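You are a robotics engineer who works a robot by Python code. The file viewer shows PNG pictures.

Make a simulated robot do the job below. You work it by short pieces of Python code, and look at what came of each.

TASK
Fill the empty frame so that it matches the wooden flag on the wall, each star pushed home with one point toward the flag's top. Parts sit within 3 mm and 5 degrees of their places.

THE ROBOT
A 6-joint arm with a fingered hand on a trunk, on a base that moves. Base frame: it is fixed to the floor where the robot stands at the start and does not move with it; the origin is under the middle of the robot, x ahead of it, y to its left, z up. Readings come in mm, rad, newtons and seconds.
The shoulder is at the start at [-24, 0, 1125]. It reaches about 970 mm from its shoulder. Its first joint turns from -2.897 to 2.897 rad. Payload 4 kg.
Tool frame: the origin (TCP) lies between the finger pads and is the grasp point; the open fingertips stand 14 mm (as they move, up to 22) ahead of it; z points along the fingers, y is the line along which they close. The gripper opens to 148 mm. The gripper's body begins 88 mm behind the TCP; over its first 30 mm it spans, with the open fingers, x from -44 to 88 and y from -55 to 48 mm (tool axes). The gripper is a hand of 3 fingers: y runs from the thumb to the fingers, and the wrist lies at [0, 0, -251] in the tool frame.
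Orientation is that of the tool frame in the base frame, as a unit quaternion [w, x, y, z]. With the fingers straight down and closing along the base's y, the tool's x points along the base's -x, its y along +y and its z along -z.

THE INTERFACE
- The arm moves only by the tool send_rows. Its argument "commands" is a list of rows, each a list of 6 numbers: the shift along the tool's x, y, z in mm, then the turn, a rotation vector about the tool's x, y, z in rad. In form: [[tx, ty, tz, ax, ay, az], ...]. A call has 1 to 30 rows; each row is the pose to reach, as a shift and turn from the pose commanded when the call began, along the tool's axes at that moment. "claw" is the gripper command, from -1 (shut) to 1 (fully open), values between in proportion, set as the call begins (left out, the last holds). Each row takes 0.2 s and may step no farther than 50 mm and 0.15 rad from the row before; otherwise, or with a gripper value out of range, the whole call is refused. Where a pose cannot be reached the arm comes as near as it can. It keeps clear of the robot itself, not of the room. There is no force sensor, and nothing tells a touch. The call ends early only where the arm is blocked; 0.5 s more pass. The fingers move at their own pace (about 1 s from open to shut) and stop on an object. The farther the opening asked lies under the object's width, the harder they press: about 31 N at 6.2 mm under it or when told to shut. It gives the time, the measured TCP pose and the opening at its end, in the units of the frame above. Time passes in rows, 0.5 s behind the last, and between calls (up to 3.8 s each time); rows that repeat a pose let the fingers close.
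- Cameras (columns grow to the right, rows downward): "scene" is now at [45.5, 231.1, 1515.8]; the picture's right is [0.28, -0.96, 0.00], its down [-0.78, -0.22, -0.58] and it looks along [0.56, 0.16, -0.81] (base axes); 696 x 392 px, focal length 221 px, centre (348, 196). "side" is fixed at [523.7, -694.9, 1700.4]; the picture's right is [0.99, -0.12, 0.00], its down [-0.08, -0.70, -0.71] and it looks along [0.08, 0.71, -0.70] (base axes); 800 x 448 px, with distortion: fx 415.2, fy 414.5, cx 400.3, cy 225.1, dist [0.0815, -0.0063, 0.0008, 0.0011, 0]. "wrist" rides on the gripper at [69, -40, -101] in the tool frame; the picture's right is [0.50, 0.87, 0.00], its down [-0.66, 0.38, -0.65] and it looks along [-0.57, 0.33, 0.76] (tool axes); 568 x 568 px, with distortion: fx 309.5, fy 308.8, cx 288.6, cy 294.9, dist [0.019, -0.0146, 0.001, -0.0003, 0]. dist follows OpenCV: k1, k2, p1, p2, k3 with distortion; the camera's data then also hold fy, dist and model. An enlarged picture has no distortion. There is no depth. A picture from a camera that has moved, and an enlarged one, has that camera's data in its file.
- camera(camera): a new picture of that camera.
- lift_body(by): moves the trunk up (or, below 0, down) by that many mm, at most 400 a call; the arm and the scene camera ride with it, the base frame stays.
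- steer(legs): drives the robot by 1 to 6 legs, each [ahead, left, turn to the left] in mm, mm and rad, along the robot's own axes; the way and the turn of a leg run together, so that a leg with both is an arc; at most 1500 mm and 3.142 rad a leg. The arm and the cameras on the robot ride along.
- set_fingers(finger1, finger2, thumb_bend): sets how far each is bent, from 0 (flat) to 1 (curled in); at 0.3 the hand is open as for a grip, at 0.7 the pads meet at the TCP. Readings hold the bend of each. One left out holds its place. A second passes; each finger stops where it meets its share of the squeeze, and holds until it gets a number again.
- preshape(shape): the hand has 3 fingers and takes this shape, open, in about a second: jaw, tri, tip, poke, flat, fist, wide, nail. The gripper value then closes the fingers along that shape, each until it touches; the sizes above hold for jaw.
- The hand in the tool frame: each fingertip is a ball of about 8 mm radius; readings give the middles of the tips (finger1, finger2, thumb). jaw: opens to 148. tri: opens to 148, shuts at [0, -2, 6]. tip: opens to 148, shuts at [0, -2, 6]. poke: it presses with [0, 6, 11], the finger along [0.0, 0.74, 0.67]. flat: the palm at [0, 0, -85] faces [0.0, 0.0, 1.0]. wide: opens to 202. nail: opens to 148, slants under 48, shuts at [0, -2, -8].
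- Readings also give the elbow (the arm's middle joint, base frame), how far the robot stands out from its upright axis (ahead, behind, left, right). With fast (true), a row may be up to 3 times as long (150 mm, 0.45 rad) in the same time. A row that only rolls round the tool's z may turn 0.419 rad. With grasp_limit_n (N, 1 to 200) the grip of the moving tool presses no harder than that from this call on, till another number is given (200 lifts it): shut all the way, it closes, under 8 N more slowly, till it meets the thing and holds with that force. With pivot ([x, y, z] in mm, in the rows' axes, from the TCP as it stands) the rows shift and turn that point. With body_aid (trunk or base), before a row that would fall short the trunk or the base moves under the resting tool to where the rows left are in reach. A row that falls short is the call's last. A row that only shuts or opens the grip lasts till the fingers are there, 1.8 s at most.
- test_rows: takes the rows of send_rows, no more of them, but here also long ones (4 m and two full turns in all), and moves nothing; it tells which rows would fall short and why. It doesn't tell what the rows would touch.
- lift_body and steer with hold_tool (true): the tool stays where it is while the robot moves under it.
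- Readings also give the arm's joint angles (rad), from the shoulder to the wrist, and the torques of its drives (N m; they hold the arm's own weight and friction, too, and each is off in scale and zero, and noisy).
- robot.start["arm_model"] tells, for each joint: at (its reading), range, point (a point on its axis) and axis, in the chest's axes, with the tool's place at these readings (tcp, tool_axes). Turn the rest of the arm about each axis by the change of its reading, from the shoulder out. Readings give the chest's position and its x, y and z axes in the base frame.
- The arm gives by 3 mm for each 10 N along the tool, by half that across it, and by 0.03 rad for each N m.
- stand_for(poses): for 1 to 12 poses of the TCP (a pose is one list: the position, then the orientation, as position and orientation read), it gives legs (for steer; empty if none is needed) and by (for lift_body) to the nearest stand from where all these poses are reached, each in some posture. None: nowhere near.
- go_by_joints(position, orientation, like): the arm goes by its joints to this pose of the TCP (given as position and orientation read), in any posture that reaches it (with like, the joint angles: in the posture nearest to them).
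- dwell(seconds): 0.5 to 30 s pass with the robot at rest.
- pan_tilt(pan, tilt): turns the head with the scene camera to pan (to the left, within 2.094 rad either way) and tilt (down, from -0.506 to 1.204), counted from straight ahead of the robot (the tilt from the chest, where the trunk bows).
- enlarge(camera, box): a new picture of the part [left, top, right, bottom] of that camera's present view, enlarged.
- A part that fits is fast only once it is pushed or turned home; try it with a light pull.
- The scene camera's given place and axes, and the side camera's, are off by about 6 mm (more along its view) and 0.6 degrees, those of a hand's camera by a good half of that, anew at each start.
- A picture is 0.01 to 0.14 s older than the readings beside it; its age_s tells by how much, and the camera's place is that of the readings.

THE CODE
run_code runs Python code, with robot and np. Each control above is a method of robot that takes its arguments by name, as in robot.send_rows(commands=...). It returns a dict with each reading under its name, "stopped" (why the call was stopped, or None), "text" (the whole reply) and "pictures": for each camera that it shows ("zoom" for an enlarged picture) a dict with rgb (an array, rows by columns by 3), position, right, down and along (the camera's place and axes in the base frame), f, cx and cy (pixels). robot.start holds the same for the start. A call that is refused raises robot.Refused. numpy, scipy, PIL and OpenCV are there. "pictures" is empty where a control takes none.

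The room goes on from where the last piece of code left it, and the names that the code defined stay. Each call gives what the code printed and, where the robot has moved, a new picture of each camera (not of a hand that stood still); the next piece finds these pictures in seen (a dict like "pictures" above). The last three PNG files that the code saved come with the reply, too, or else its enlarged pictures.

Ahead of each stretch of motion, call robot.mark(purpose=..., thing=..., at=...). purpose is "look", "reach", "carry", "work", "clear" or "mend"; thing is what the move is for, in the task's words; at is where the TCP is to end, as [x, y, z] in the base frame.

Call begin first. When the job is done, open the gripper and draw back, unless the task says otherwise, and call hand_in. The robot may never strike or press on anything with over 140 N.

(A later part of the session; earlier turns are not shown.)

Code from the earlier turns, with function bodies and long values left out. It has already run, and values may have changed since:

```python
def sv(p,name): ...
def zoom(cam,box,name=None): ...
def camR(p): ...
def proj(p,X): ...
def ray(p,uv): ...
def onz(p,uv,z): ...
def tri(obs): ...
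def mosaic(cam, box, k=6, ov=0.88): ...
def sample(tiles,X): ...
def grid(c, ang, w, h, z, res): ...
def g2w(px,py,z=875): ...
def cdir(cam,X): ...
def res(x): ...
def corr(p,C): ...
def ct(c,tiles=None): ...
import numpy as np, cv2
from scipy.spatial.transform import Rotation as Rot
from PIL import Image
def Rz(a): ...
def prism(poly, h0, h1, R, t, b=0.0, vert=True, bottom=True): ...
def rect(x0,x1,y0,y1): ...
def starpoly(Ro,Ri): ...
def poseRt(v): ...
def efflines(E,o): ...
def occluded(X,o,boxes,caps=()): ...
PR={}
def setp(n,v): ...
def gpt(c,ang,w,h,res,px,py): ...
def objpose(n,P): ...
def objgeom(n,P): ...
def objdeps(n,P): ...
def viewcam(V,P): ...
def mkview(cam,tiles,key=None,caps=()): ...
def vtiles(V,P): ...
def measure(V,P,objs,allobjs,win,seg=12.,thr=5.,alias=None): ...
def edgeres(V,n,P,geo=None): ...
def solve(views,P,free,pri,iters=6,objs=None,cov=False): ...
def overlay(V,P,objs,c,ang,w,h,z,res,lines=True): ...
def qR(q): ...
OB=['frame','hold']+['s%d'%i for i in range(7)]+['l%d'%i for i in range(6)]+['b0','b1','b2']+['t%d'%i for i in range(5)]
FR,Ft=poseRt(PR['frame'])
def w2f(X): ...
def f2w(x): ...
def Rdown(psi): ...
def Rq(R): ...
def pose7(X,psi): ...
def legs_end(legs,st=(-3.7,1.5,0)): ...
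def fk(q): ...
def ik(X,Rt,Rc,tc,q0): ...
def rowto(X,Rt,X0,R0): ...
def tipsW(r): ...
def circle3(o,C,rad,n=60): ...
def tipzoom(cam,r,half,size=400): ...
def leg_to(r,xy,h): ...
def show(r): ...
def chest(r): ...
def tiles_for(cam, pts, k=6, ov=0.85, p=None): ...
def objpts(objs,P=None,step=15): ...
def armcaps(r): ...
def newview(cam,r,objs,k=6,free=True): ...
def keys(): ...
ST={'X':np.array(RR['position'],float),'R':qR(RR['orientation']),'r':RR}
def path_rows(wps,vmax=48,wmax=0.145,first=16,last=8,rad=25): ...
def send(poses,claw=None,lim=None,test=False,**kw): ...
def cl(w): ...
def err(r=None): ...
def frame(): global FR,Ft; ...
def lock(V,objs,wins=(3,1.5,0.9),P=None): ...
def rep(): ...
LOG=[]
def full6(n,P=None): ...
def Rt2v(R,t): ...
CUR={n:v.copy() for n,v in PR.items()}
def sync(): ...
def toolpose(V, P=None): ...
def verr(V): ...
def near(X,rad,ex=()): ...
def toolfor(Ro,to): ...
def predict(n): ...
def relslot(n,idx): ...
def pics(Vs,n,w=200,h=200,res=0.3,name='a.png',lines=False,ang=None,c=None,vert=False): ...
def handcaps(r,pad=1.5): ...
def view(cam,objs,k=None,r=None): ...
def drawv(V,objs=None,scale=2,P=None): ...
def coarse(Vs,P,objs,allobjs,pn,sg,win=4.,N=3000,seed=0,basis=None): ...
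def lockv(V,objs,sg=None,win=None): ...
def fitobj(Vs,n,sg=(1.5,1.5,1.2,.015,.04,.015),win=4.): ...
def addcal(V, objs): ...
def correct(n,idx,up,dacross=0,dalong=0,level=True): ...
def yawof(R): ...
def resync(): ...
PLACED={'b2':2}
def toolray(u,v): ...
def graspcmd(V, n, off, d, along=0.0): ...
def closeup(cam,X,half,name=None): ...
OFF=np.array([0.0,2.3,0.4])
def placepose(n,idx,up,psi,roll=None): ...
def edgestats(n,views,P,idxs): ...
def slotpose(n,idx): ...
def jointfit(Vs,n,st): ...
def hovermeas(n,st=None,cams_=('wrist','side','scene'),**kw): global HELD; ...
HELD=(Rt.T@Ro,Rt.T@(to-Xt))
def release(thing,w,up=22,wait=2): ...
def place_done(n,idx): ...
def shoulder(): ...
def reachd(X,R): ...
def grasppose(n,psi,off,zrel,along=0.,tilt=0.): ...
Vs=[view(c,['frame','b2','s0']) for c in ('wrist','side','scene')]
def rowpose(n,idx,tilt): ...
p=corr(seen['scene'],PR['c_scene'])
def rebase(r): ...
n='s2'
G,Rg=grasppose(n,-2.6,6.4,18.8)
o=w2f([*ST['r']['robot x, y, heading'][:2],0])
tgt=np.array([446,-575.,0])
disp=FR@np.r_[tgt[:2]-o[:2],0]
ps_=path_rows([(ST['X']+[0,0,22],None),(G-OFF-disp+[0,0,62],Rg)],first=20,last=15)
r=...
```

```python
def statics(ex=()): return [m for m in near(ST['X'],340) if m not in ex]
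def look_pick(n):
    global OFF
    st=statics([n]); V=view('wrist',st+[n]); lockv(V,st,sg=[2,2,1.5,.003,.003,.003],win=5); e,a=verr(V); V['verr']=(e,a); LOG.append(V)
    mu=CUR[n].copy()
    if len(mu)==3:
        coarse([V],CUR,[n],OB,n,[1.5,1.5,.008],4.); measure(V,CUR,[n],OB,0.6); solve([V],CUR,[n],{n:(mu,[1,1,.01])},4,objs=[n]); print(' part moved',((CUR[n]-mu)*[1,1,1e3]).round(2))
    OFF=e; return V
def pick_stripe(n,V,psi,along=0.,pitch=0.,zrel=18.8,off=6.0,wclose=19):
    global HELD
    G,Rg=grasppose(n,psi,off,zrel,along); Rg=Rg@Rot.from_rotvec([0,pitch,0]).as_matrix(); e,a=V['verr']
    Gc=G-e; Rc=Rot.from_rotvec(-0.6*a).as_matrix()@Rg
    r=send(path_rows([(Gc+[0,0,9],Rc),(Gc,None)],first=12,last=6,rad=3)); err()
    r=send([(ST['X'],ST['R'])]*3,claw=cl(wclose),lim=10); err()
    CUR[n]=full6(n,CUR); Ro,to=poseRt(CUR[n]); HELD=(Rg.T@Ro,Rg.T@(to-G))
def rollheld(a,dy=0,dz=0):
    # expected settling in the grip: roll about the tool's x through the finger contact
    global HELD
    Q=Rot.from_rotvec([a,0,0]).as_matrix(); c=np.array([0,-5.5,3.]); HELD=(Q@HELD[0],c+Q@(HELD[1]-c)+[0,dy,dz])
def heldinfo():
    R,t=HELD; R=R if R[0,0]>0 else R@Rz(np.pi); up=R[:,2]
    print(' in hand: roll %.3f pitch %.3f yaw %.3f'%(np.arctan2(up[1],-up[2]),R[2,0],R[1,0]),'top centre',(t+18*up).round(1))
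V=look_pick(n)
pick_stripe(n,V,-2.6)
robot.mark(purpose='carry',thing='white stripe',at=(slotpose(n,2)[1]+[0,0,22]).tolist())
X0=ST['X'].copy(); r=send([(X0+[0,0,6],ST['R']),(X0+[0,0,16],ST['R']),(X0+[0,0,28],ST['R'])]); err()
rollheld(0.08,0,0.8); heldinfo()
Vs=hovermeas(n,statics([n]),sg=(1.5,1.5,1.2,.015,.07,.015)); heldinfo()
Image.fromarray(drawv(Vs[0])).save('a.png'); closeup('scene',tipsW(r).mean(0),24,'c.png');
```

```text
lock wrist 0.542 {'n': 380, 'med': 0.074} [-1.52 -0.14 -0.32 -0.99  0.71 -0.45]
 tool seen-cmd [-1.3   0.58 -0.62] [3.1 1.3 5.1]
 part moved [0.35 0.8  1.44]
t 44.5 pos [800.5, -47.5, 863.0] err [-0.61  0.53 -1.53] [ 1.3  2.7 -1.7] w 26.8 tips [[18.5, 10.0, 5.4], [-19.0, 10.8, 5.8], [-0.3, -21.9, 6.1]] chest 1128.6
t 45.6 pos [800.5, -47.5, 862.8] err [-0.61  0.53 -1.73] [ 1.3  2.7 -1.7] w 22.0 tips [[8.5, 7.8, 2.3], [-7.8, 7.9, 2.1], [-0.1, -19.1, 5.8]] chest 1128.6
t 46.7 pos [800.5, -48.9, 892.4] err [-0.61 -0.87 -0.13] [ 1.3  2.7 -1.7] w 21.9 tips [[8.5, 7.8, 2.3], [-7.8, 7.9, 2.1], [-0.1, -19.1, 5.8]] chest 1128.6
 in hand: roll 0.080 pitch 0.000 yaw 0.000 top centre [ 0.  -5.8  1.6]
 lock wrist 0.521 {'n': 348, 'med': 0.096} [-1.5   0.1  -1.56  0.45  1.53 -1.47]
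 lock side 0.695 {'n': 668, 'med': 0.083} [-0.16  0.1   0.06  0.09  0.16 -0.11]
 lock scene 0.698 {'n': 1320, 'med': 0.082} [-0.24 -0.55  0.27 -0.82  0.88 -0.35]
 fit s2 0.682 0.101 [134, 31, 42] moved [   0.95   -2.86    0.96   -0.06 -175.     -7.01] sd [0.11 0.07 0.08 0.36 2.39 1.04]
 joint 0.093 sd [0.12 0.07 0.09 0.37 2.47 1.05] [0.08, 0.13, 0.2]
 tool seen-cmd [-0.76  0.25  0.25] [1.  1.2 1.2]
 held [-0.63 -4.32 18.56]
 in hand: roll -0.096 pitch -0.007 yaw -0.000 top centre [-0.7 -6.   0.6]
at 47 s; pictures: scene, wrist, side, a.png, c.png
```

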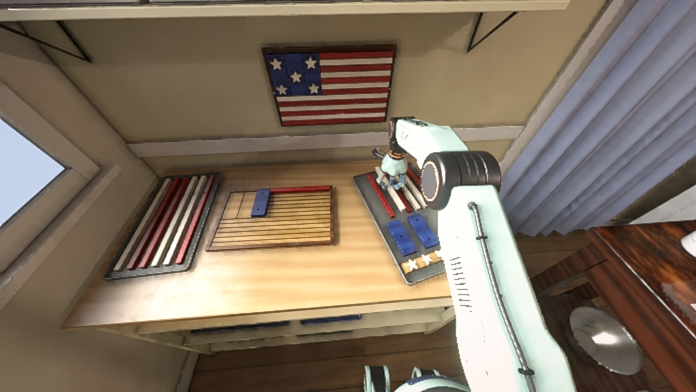

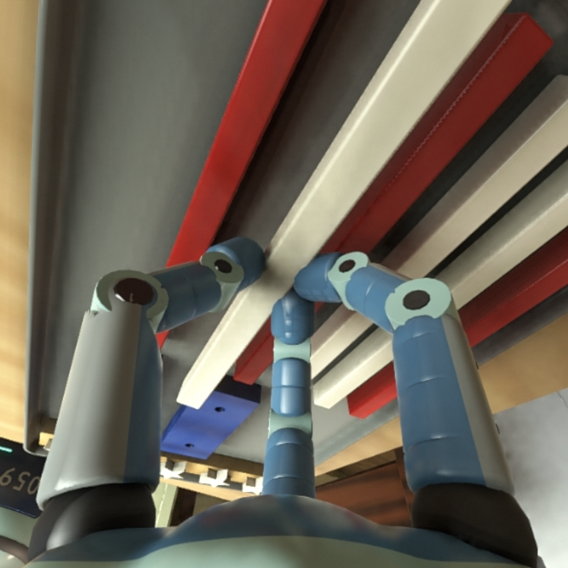

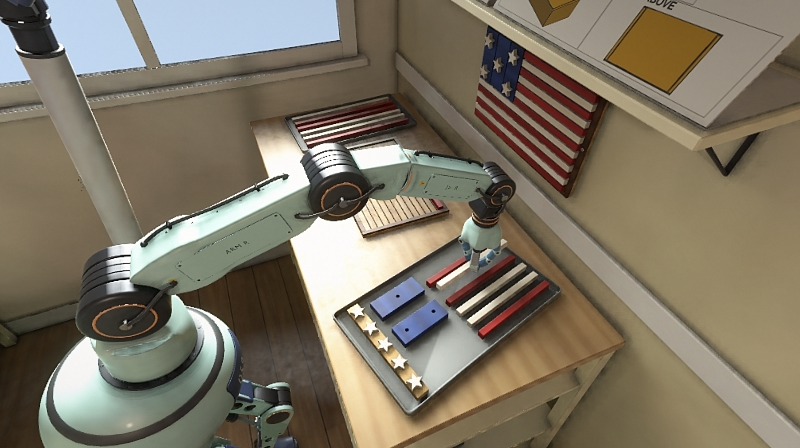

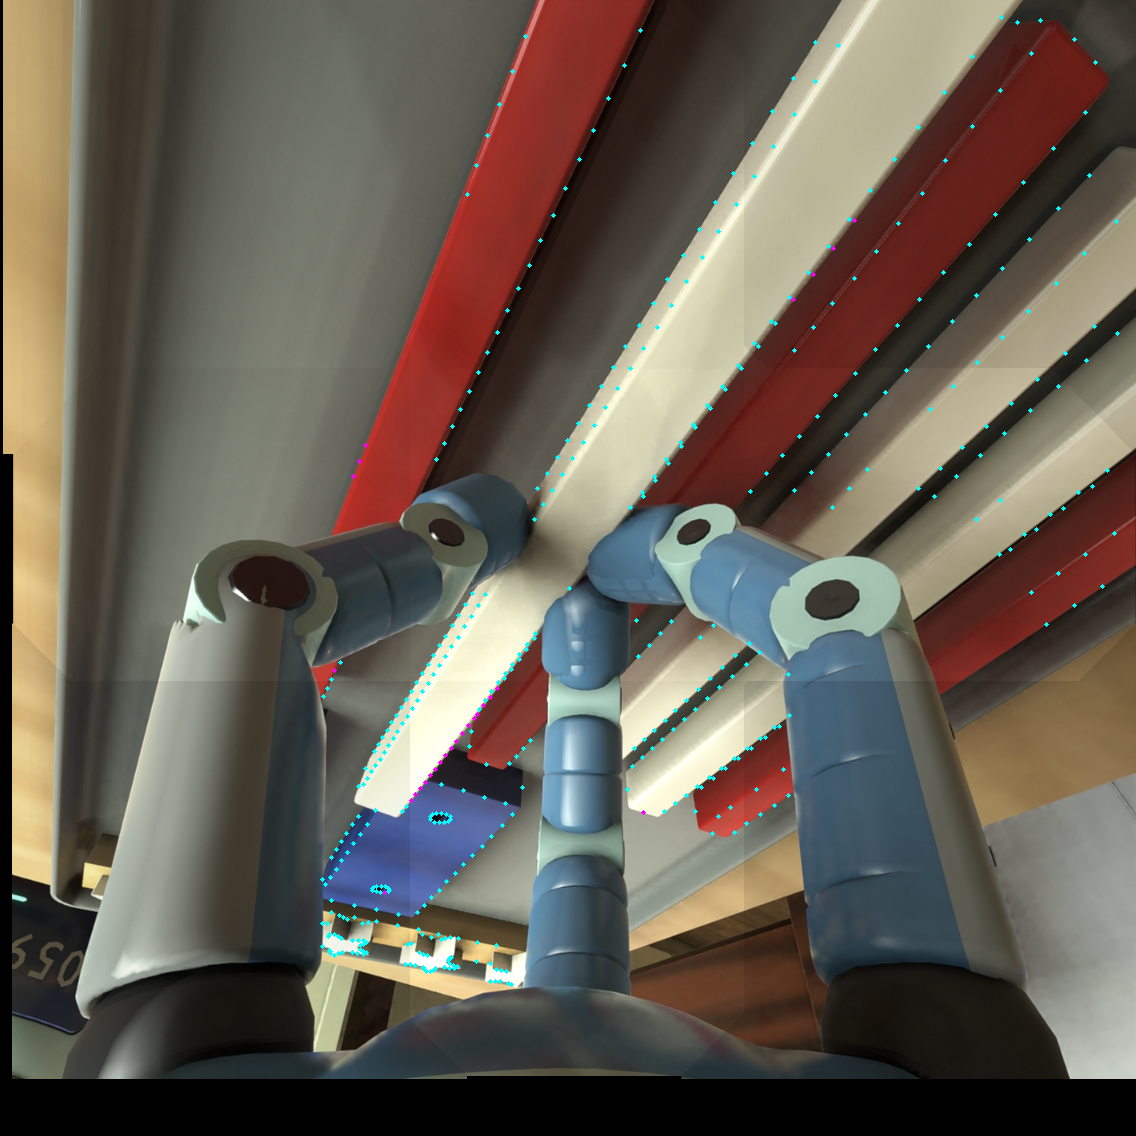

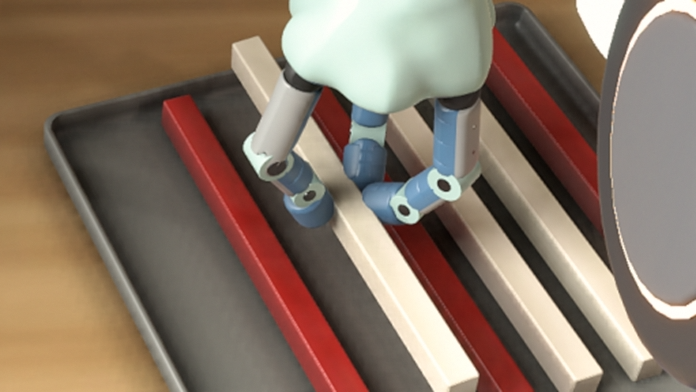

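```python
def edgepose(n,idx,phi,ye,h,al,pitch=0.):
    Rs,ts=slotpose(n,idx); Rr=Rot.from_rotvec([0,pitch,0]).as_matrix()@Rot.from_rotvec([phi,0,0]).as_matrix()
    return Rs@Rr, ts+Rs@(np.array([al,ye,h])+Rr@[0,7.75,0])
def tool_at(Ro,to,psi=-1.3):
    for Rr in (Ro,Ro@Rz(np.pi)):
        X,R=toolfor(Rr,to)
        if np.cos(yawof(R)-psi)>0: return X,R
def edgeinfo(n,idx):
    Rs,ts=slotpose(n,idx); Ro,to=poseRt(CUR[n])
    if (Rs.T@Ro)[0,0]<0: Ro=Ro@Rz(np.pi)
    L=CUR['sd'][2 if n[0]=='s' else 3]/2; Rr=Rs.T@Ro; c=Rs.T@(to-ts); phi=np.arctan2(-Rr[1,2],Rr[2,2])
    print(' roll %.3f; low edge left'%phi,(c+Rr@[-L,-7.75,0]+[L,0,0]).round(2),'right',(c+Rr@[L,-7.75,0]-[L,0,0]).round(2),' far edge',(c+Rr@[0,7.75,0]).round(2)[1:]); return phi,c,Rr
def cmd_for(n,Rt_,tt_):
    # command that takes the measured part pose to the wanted one
    Ro,to=poseRt(CUR[n])
    if (Rt_.T@Ro)[0,0]<0: Ro=Ro@Rz(np.pi)
    dR=Rt_@Ro.T; return tt_+dR@(ST['X']-to),dR@ST['R']
def carry_stripe(n,idx,phi,al=-0.9,ye=-6.3,h=10.5,pitch=0.,lift=12,over=22,via=None):
    X1,R1=tool_at(*edgepose(n,idx,phi,ye,h,al,pitch)); X1=X1-OFF; X0=ST['X'].copy(); d=(X1-X0)*[1,1,0]; d/=np.linalg.norm(d)
    ps_=path_rows([(X0+d*10+[0,0,lift],None)]+(via or [])+[(X1+[0,0,over],R1),(X1,None)],first=14,last=5,vmax=44,wmax=0.135,rad=15)
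    t=send(ps_,test=True).split('\n')[0]; print(len(ps_),t,round(reachd(X1,R1)))
    if t.startswith('every'): send(ps_); err(); return True
carry_stripe(n,2,0.33)
Vs=hovermeas(n); edgeinfo(n,2); heldinfo(); pics(Vs,n,280,70,0.2,'b.png',vert=True)
```

```text
15 would fall short: row 12, 13, 14, 15 (row 12: the arm is stretched; short by 18.0 mm and 0.07 rad; no clear posture reaches the last pose from here; it does with the base 100.0 mm ahead and 0.0 to the left; it does with the tool turned by [0.227, -0.122, 0.052] rad about the base axes; with body_aid the robot looks for a place from which the rows are in reach) 733
no lock wrist
 lock side 0.726 {'n': 51, 'med': 0.108} [-0.02  0.05 -0.06  0.01  0.11  0.09]
 lock scene 0.712 {'n': 1173, 'med': 0.08} [ 0.35 -0.62  0.62 -0.89  0.07 -0.47]
 fit s2 0.658 0.123 [135, 31, 30] moved [-0.35  0.36  1.86 -0.69 -9.76  3.89] sd [0.13 0.08 0.1  0.4  2.4  1.24]
 joint 0.079 sd [0.16 0.15 0.18 0.77 4.21 1.23] [0.05, 0.09, 0.21]
 tool seen-cmd [-0.24 -0.09 -0.61] [ 7.3 -4.6  3.5]
 held [-0.96 -4.57 17.67]
 roll 0.032; low edge left [435.58 102.54  22.68] right [ 263.6  -125.11   21.3 ]  far edge [-7.08 23.5 ]
 in hand: roll -0.100 pitch 0.002 yaw 0.002 top centre [-0.9 -6.4 -0.2]
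at 47 s; pictures: scene, wrist, side, b.png
```

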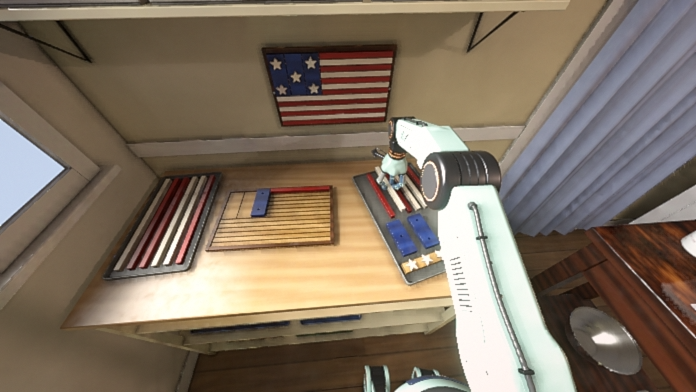

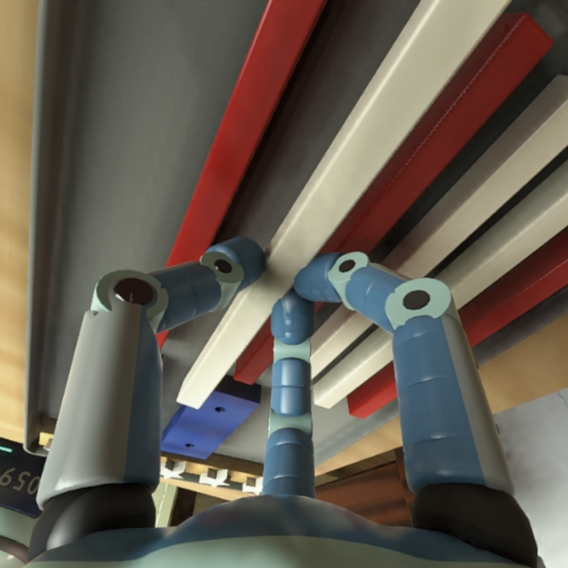

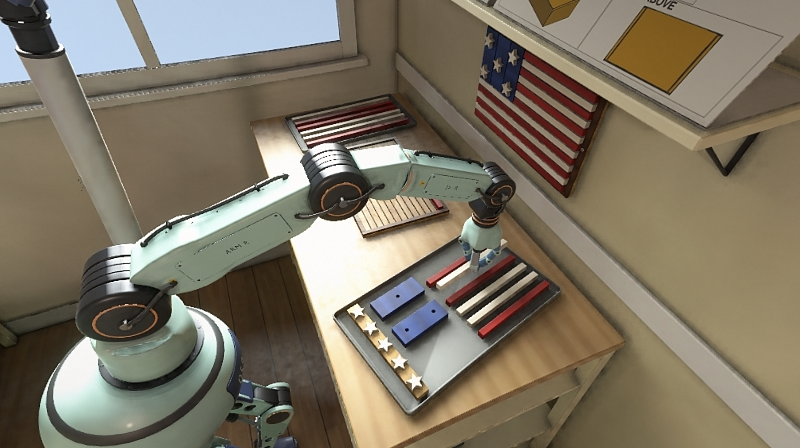

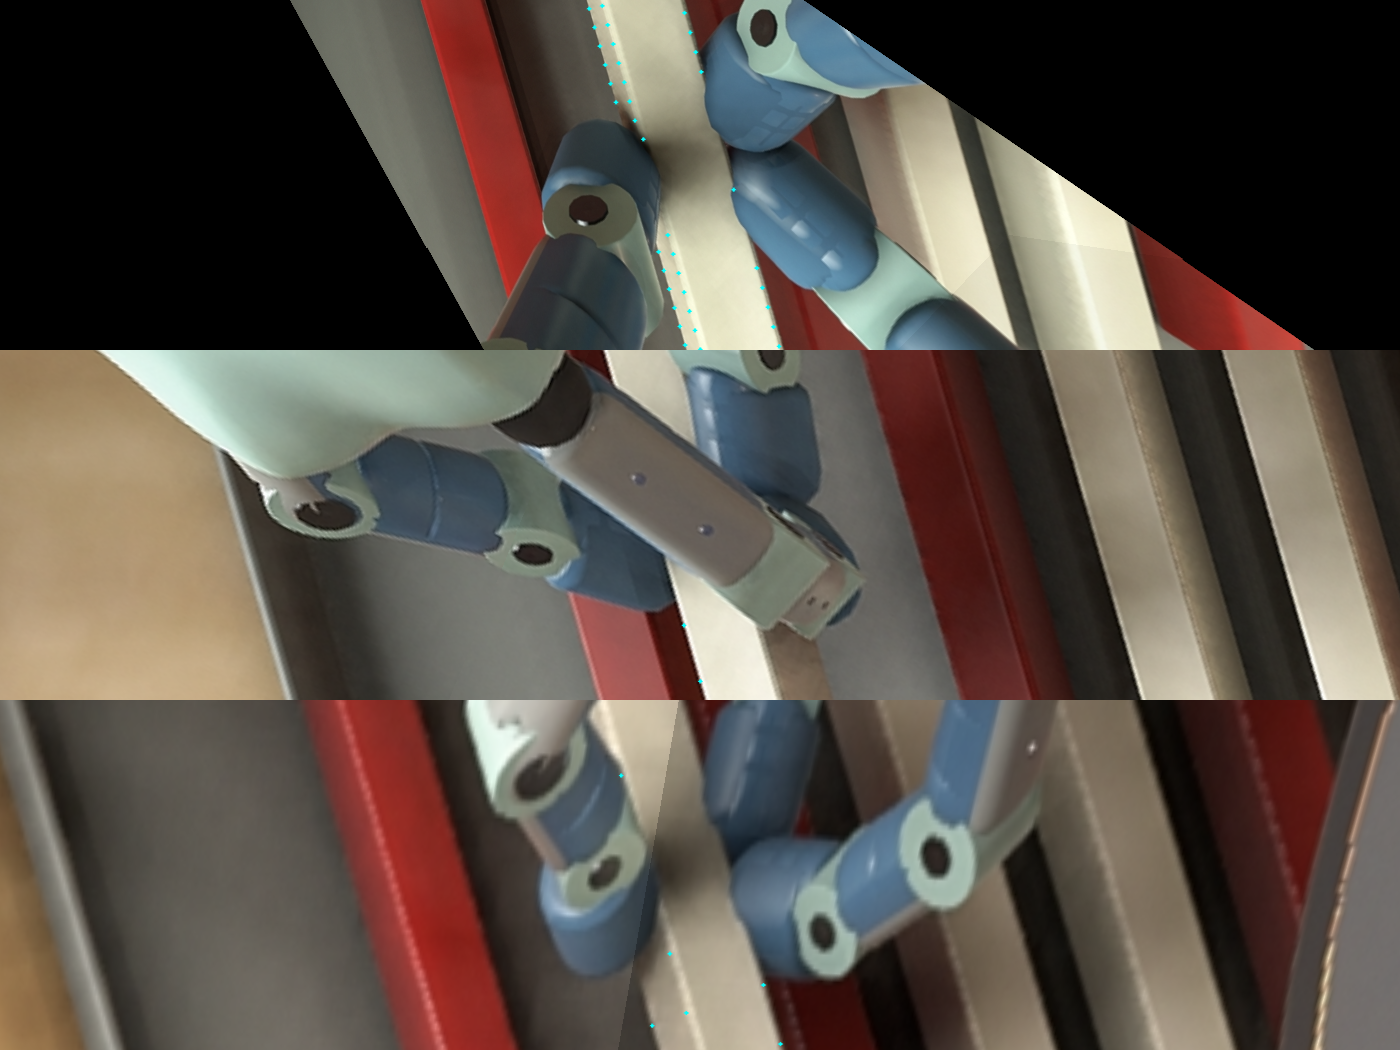

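```python
o=w2f([*ST['r']['robot x, y, heading'][:2],0]); print(o)
HELD=(HELD[0],np.array([-0.7,-4.4,18.3]))
r=robot.steer(legs=[leg_to(ST['r'],f2w(o+[-46,0,0]),ST['r']['robot x, y, heading'][2])]); rebase(r); show(r); print('shoulder',w2f(shoulder()))
OFF=np.array([0.5,1.2,0.3])
if carry_stripe(n,2,0.34):
    Vs=hovermeas(n); edgeinfo(n,2); heldinfo(); pics(Vs,n,280,70,0.2,'b.png',vert=True)
```

```text
[ 443.195 -574.52  -851.512]
{'stopped': None, 'time': 48.1, 'position': [789.1, -4.5, 892.2], 'orientation': [0.0, 0.963, 0.27, -0.001], 'gripper_width': 21.9, 'fingertips': [[8.5, 7.8, 2.3], [-7.8, 7.9, 2.1], [-0.1, -19.1, 5.8]], 'joint angles': [-0.113, 1.0, 0.0, 0.864, -0.017, 1.147, 1.302], 'robot x, y, heading': [152.5, -184.6, 0.164], 'chest position': [100.7, -192.3, 1129.6], 'stands out': [730.0, 278.0, 331.0, 260.0]}
shoulder [ 397.053 -595.628  274.119]
15 every row is in reach 705
t 51.4 pos [709.0, 302.2, 882.7] err [-1.48 -0.04 -0.42] [2.2 2.9 3.7] w 21.8 tips [[7.8, 8.4, 2.1], [-7.8, 7.9, 2.1], [-0.1, -19.1, 5.8]] chest 1129.6
 lock wrist 0.447 {'n': 457, 'med': 0.05} [ 0.08  0.53  0.1   0.26 -3.51 -2.15]
 lock side 0.726 {'n': 863, 'med': 0.123} [-0.03  0.15 -0.35  0.12  0.06 -0.31]
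 lock scene 0.724 {'n': 766, 'med': 0.073} [-0.26 -0.6   0.76 -0.96  0.54 -0.64]
 fit s2 0.668 0.073 [135, 43, 9] moved [ -1.36  -1.48   3.37   4.65  -3.28 -12.65] sd [0.12 0.38 0.19 1.04 2.65 2.27]
 joint 0.079 sd [0.12 0.37 0.19 1.03 2.67 2.26] [0.04, 0.19, 0.76]
 tool seen-cmd [-0.97  1.08 -0.26] [-0.2  4.2  3.7]
 held [-2.06 -5.33 14.45]
 roll 0.341; low edge left [  0.23 -10.87  15.07] right [ 0.2  -8.36 11.85]  far edge [ 5.   18.64]
 in hand: roll -0.104 pitch -0.012 yaw -0.001 top centre [-2.3 -7.2 -3.4]
at 51 s; pictures: scene, wrist, side, b.png
```

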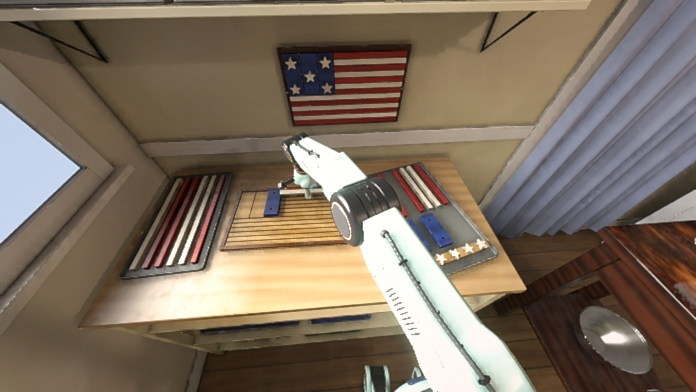

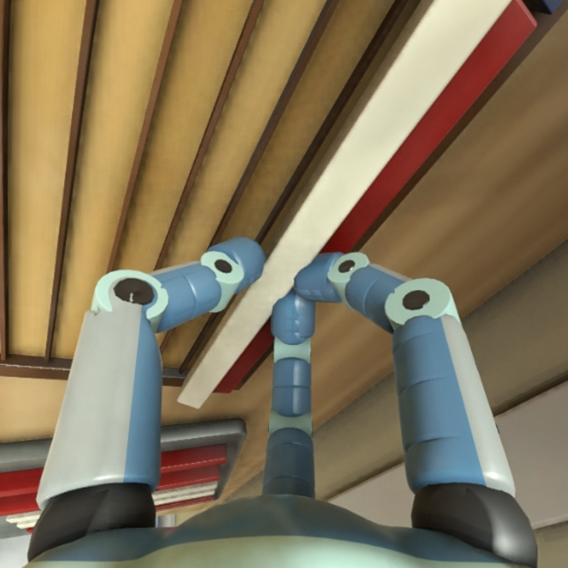

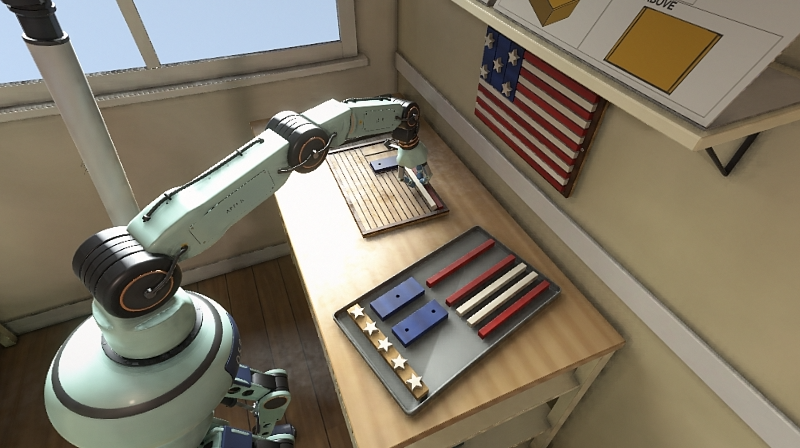

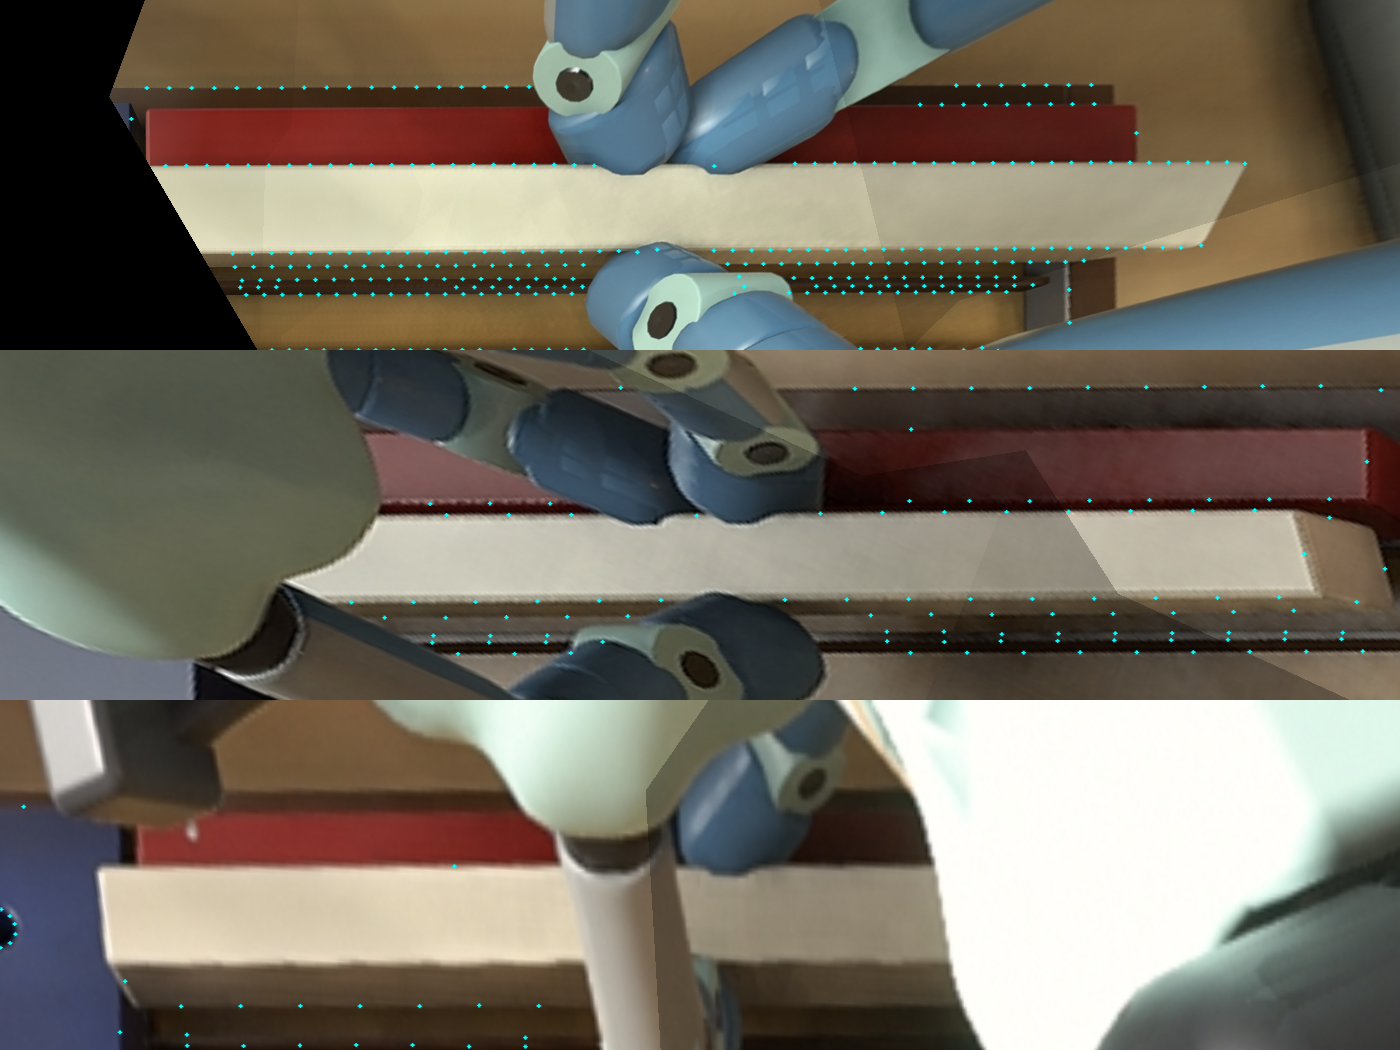

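```python
def armcaps(r):
    R=qR(r['orientation']); t=np.array(r['position']); Rc,tc=chest(r); el=np.array(r['elbow']); wr=t+R@[0,0,-251]
    return [(tc+Rc@[30,0,0],el,55),(el,wr,42)]
_hc=handcaps
def handcaps(r,pad=1.5):
    c=_hc(r,pad); return c[:9]+[(c[9][0],c[9][1],36)]
for V in Vs[1:]: V['caps']=handcaps(V['r'])+armcaps(V['r'])
HELD=(Rot.from_rotvec([-0.098,0,0]).as_matrix()@np.diag([1.,-1,-1]) if HELD[0][0,0]>0 else Rot.from_rotvec([-0.098,0,0]).as_matrix()@np.diag([-1.,1,-1]),np.array([-0.7,-4.4,18.3])); heldinfo()
lockv(Vs[0],['frame','b2','s0']); Xt,Rt=toolpose(Vs[0]); CUR[n]=Rt2v(Rt@HELD[0],Xt+Rt@HELD[1]); edgeinfo(n,2)
def stats(Vs,n):
    for V in Vs:
        if n not in V['M']: continue
        M=V['M'][n]; rr=edgeres(V,n,CUR); o,R=viewcam(V,CUR); A,B,e,m,f1,f2=efflines(objgeom(n,CUR)[0],o); i=M[:,0].astype(int)
        c=np.cross(e[i],M[:,1:4]@R); rr=-rr*np.sign((c*m[i]).sum(1))
        print(' ',V['cam'],{('%d%s'%(j,'c' if f1[j]&f2[j] else 's')):(int((i==j).sum()),round(float(np.median(rr[i==j])),2)) for j in np.unique(i)})
for V in Vs: measure(V,CUR,[n],OB,1.5)
stats(Vs,n)
pics(Vs,n,280,70,0.2,'b.png',vert=True,lines=True)
```

```text
in hand: roll -0.098 pitch 0.000 yaw 0.000 top centre [-0.7 -6.2  0.4]
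 lock wrist 0.455 {'n': 445, 'med': 0.048} [ 0.05  0.59  0.11  0.45 -3.47 -2.04]
 roll 0.334; low edge left [-1.07 -8.6  10.26] right [-1.08 -7.07  9.69]  far edge [ 6.81 15.06]
  wrist {'0s': (43, 0.51), '2c': (48, 0.11), '3s': (1, -0.86), '6s': (39, -0.05), '11s': (2, -0.54)}
  side {'0s': (12, 0.14), '2c': (14, 0.21), '3c': (1, -0.76), '6s': (14, 0.16), '7s': (1, -0.35), '8s': (1, -0.12), '11c': (1, 0.25)}
  scene {'0s': (7, 0.85), '1s': (1, 0.06), '2c': (7, -0.23), '6s': (8, -0.5), '10s': (1, -0.01)}
at 51 s; pictures: b.png
```

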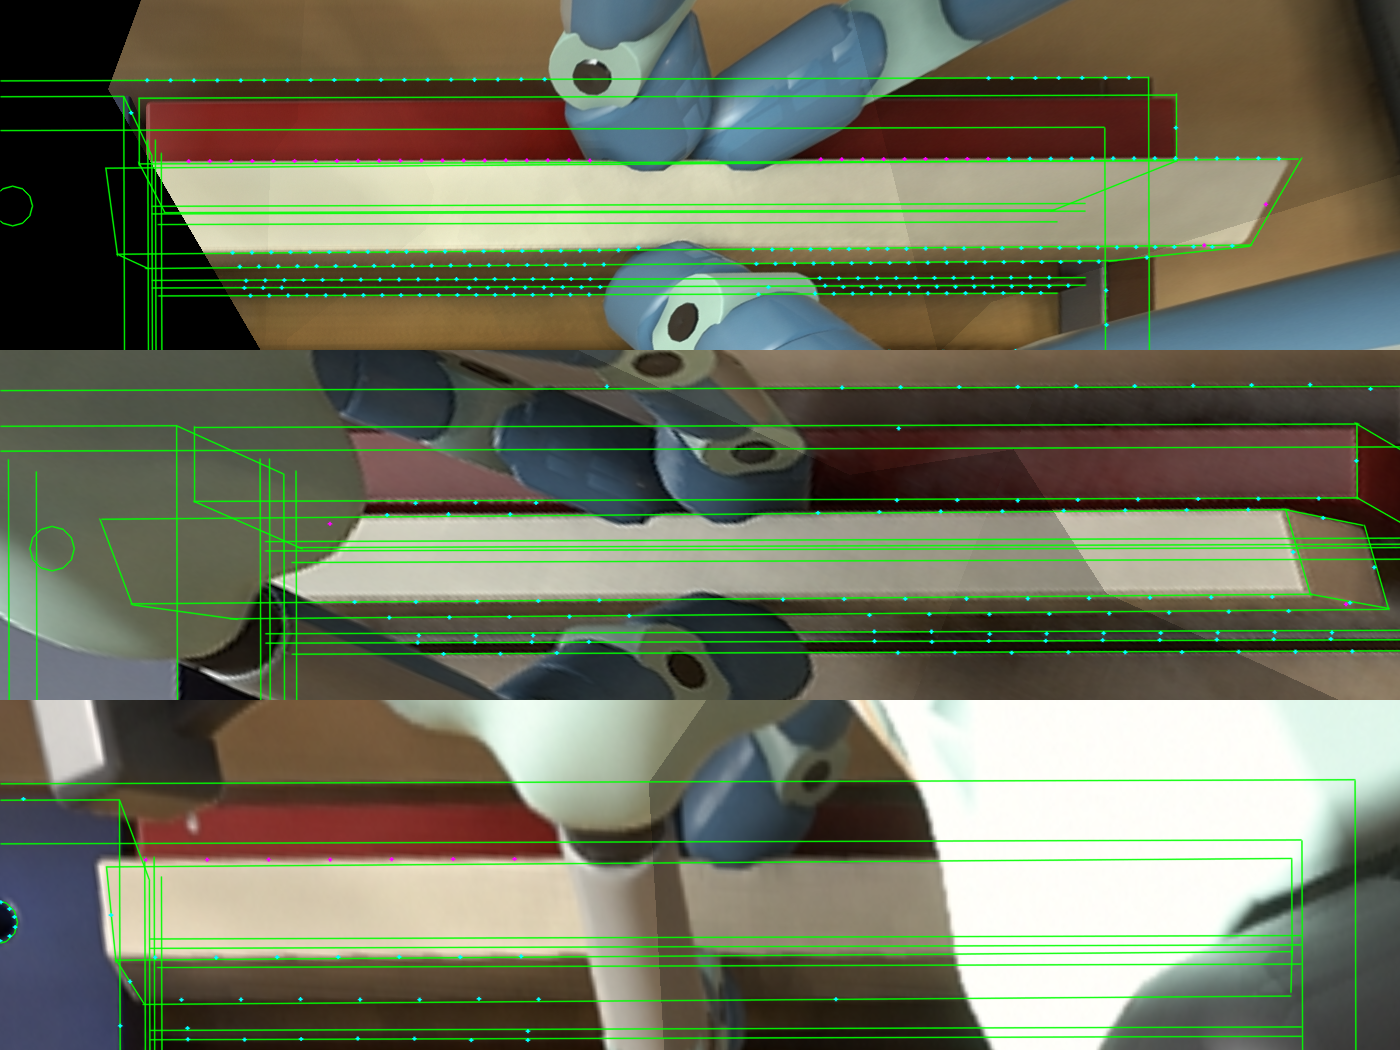

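```python
lib2=open('lib2.py').read()
lib2=lib2.replace("k=max(1,int(round((L[i]-2*mg)/(3.0 if n[0]=='t' else sgm))))","k=max(4 if L[i]>11 else 1,int(round((L[i]-2*mg)/(3.0 if n[0]=='t' else sgm))))")
lib2=lib2.replace("        if out: V['M'][n]=np.array(out)","""        if out:
            out=np.array(out); cnt=np.bincount(out[:,0].astype(int))[out[:,0].astype(int)]
            V['M'][n]=out; V.setdefault('W',{})[n]=1/(1+cnt/6.)""")
lib2=lib2.replace("w=1/sg**2/(1+(r/sg/1.5)**2); allr.append(r)","w=1/sg**2/(1+(r/sg/1.5)**2)*(V['W'][n] if n in V.get('W',{}) and len(V['W'][n])==len(r) else 0.3); allr.append(r)")
lib2=lib2.replace("    Js=[];Gs=[]\n","    Js=[];Gs=[];Ws=[]\n").replace("Js.append(np.array(J).T); Gs.append","Ws.append(V['W'][n]); Js.append(np.array(J).T); Gs.append")
lib2=lib2.replace("    if len(J)>700: k=rng.choice(len(J),700,replace=False); J=J[k]; G=G[k]\n",
"""    Wt=np.concatenate(Ws); Jn=J*np.array(sg,float)[:J.shape[1]] if basis is None else J@basis
    lev=np.einsum('ij,jk,ik->i',Jn,np.linalg.inv((Jn.T*Wt)@Jn/Wt.sum()+np.eye(Jn.shape[1])*0.03),Jn); Wt=Wt*np.clip(lev/np.median(lev),0.5,4)
    if len(J)>700:
        pk=np.minimum(1,Wt/Wt.sum()*800); k=rng.uniform(size=len(J))<pk; J=J[k]; G=G[k]; Wt=(Wt/pk)[k]
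    Wt=Wt/Wt.sum()
""").replace("return Gm[ar,s].mean(1)-0.002*(Z**2).sum(1)","return Gm[ar,s]@Wt-0.003*(Z**2).sum(1)").replace("Hm=JB.T@JB/len(J)+","Hm=(JB.T*Wt)@JB+")
open('lib2.py','w').write(lib2); exec(lib2)
st=['frame','b2','s0']
for V in Vs: CUR[V['key']]=np.zeros(6); lockv(V,st)
verr(Vs[0]); Xt,Rt=toolpose(Vs[0]); CUR[n]=Rt2v(Rt@HELD[0],Xt+Rt@HELD[1]); edgeinfo(n,2)
fitobj(Vs,n,sg=(.8,.8,.7,.006,.025,.008)); edgeinfo(n,2); jointfit(Vs,n,st); edgeinfo(n,2); stats(Vs,n)
Xt,Rt=toolpose(Vs[0]); Ro,to=poseRt(CUR[n]); print(Rt.T@(to-Xt))
pics(Vs,n,280,70,0.2,'b.png',vert=True,lines=True)
```

```text
lock wrist 0.481 {'n': 496, 'med': 0.074} [ 0.59 -0.73 -0.91 -2.8  -2.08 -1.7 ]
 lock side 0.681 {'n': 1031, 'med': 0.133} [ 0.02 -0.   -0.11  0.03 -0.   -0.28]
 lock scene 0.639 {'n': 945, 'med': 0.072} [-0.86  0.21  1.04 -0.05  1.01 -0.63]
 tool seen-cmd [-1.44  2.43 -0.08] [-1.2  1.3  3.7]
 roll 0.337; low edge left [-2.54 -8.64 10.16] right [-2.55 -7.09 10.12]  far edge [ 6.76 15.26]
 fit s2 0.692 0.191 [137, 55, 31] moved [ -0.26  -0.07   0.46   1.97  16.91 -13.54] sd [0.14 0.12 0.22 1.1  5.95 2.02]
 roll 0.320; low edge left [-2.54 -9.44 12.32] right [-2.57 -6.91  9.14]  far edge [ 6.54 15.6 ]
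 joint 0.093 sd [0.15 0.14 0.24 1.22 6.02 2.18] [0.1, 0.19, 0.1]
 roll 0.319; low edge left [-2.43 -9.84 12.91] right [-2.48 -6.92  9.09]  far edge [ 6.33 15.86]
  wrist {'0s': (45, 0.27), '2c': (48, 0.04), '3s': (4, -0.02), '6s': (39, -0.03), '11s': (2, 0.05)}
  side {'0s': (11, -0.0), '2c': (15, 0.45), '3c': (4, -0.43), '6s': (13, 0.18), '7s': (4, 0.19), '8s': (4, 0.04), '11c': (4, 0.1)}
  scene {'0s': (7, 0.03), '1s': (4, -0.08), '2c': (8, 0.67), '6s': (8, 0.08), '10s': (4, 0.2)}
[-0.811 -4.645 17.439]
at 51 s; pictures: b.png
```

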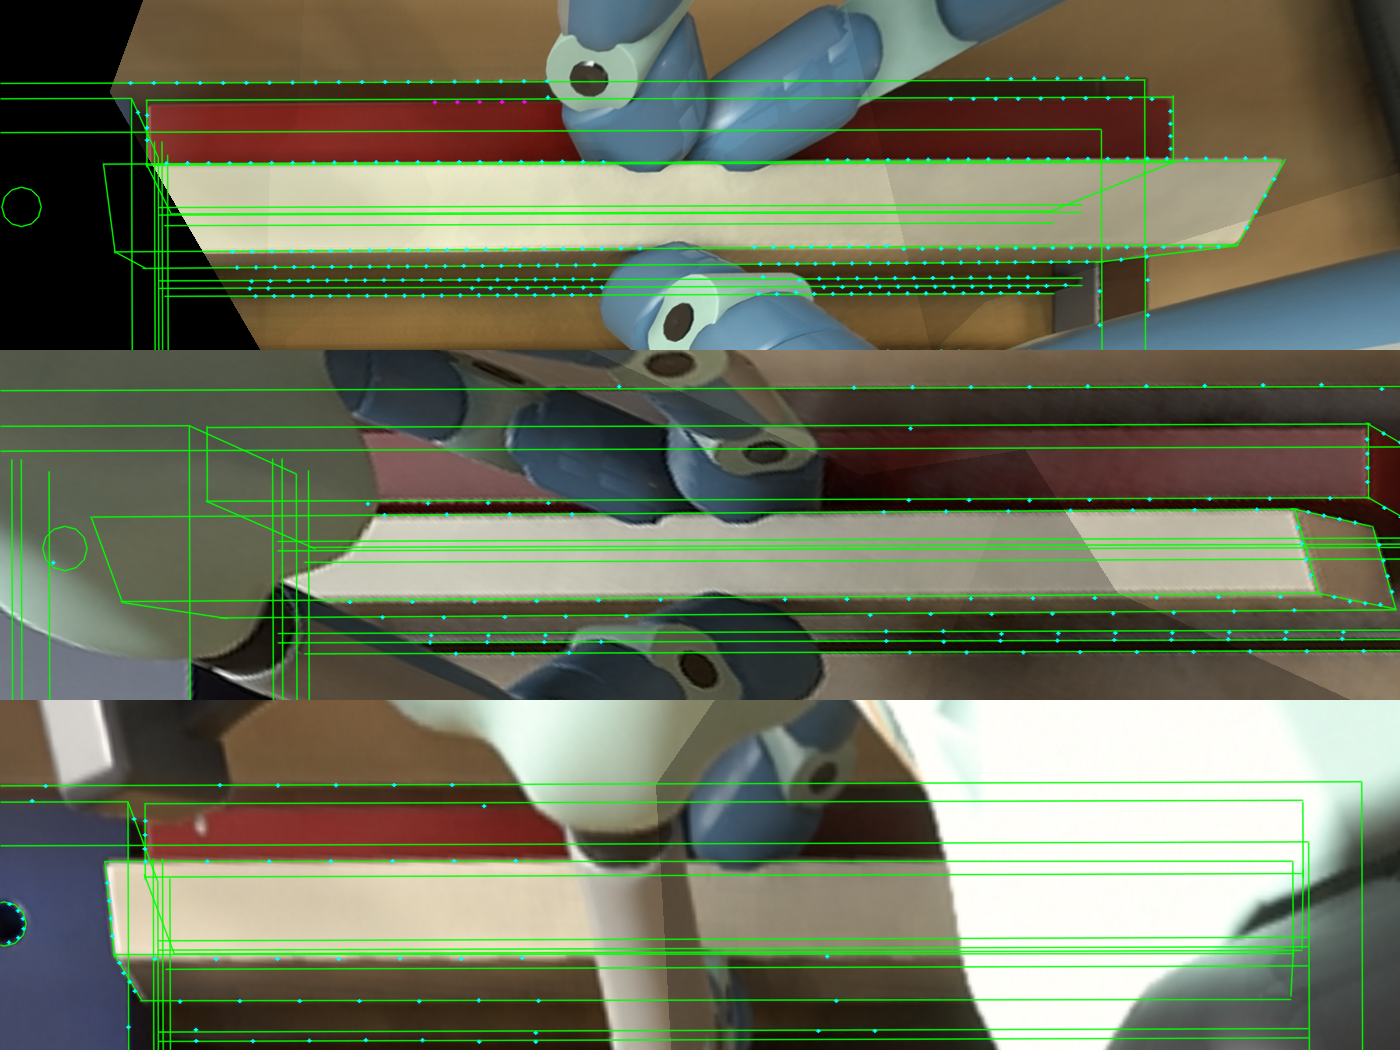

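```python
def hovermeas(n,st=None,cams_=('wrist','side','scene'),sg=(.6,.6,.5,.005,.02,.007)):
    global HELD
    st=st or ['frame']+list(PLACED); Vs=[]; predict(n)
    for c in cams_:
        V=view(c,st+[n])
        if V is None: continue
        lockv(V,st); V['st']={m:CUR[m].copy() for m in st}
        if c=='wrist':
            Xt,Rt=toolpose(V); CUR[n]=Rt2v(Rt@HELD[0],Xt+Rt@HELD[1]); LOG.append(V)
        Vs.append(V)
    mu=CUR[n].copy(); fitobj(Vs,n,sg=sg)
    pri={V['key']:(np.zeros(6),[1.5,1.5,1.5,.004,.004,.004] if V['cam']!='side' else [.3,.3,.3,.0005,.0005,.0005]) for V in Vs}; pri[n]=(mu,np.array(sg))
    for it in range(2):
        for V in Vs: measure(V,CUR,st+[n],OB,0.55 if V['cam']=='wrist' else 0.8)
        inf=solve(Vs,CUR,[n]+[V['key'] for V in Vs],pri,5,objs=st+[n],cov=True)
    print(' joint',inf['med'],'sd',(inf['sd'][n]*[1,1,1,1e3,1e3,1e3]).round(2),[round(float(np.median(abs(edgeres(V,n,CUR)))),2) for V in Vs if n in V['M']])
    Vs[0]['verr']=verr(Vs[0])
    Xt,Rt=toolpose(Vs[0]); Ro,to=poseRt(CUR[n]); HELD=(Rt.T@Ro,Rt.T@(to-Xt)); return Vs
Xt,Rt=toolpose(Vs[0]); Ro,to=poseRt(CUR[n]); HELD=(Rt.T@Ro,Rt.T@(to-Xt)); heldinfo()
X,R=cmd_for(n,*edgepose(n,2,0.335,-6.7,6.6,-0.9,0.003)); print(X-ST['X'])
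r=send([(X+[0,0,2.5],R),(X,R)]); err()
Vs=hovermeas(n); edgeinfo(n,2); heldinfo(); stats(Vs,n); pics(Vs,n,280,70,0.2,'b.png',vert=True)
```

```text
in hand: roll -0.079 pitch -0.018 yaw -0.002 top centre [-1.1 -6.1 -0.5]
[ 1.66  -0.98  -4.244]
t 52.0 pos [711.8, 302.6, 878.1] err [-0.34  1.34 -0.78] [-2.3  2.6  1.6] w 21.8 tips [[7.8, 8.4, 2.1], [-7.8, 7.9, 2.1], [-0.1, -19.1, 5.8]] chest 1129.6
 lock wrist 0.513 {'n': 467, 'med': 0.061} [ 1.23 -0.28 -0.13 -1.93  0.16 -1.61]
 lock side 0.694 {'n': 1015, 'med': 0.134} [ 0.03  0.01 -0.11  0.05 -0.01 -0.29]
 lock scene 0.659 {'n': 926, 'med': 0.072} [-0.5   0.06  0.89 -0.22  0.77 -0.62]
 fit s2 0.679 0.094 [135, 57, 27] moved [-0.28  0.72  0.27 -0.2  -0.37  1.5 ] sd [0.13 0.12 0.21 1.06 5.98 1.91]
 joint 0.092 sd [0.14 0.13 0.22 1.12 6.06 1.98] [0.07, 0.15, 0.22]
 tool seen-cmd [-0.23  1.93 -0.39] [-3.9  1.1  1.2]
 roll 0.333; low edge left [-0.77 -5.48  6.65] right [-0.77 -6.06  6.73]  far edge [ 8.88 11.76]
 in hand: roll -0.079 pitch -0.016 yaw -0.002 top centre [-0.4 -6.1 -0.8]
  wrist {'0s': (45, 0.14), '2c': (49, 0.07), '3s': (4, -0.03), '6s': (40, 0.02), '11s': (2, 0.15)}
  side {'0s': (12, 0.05), '2c': (14, 0.35), '3c': (4, -0.51), '6s': (15, 0.04), '7s': (4, 0.09), '8s': (4, 0.04), '11c': (4, -0.1)}
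  scene {'0s': (7, 0.04), '1s': (4, -0.1), '2c': (7, 0.65), '6s': (5, -0.27), '10s': (4, 0.24)}
at 52 s; pictures: scene, wrist, side, b.png
```

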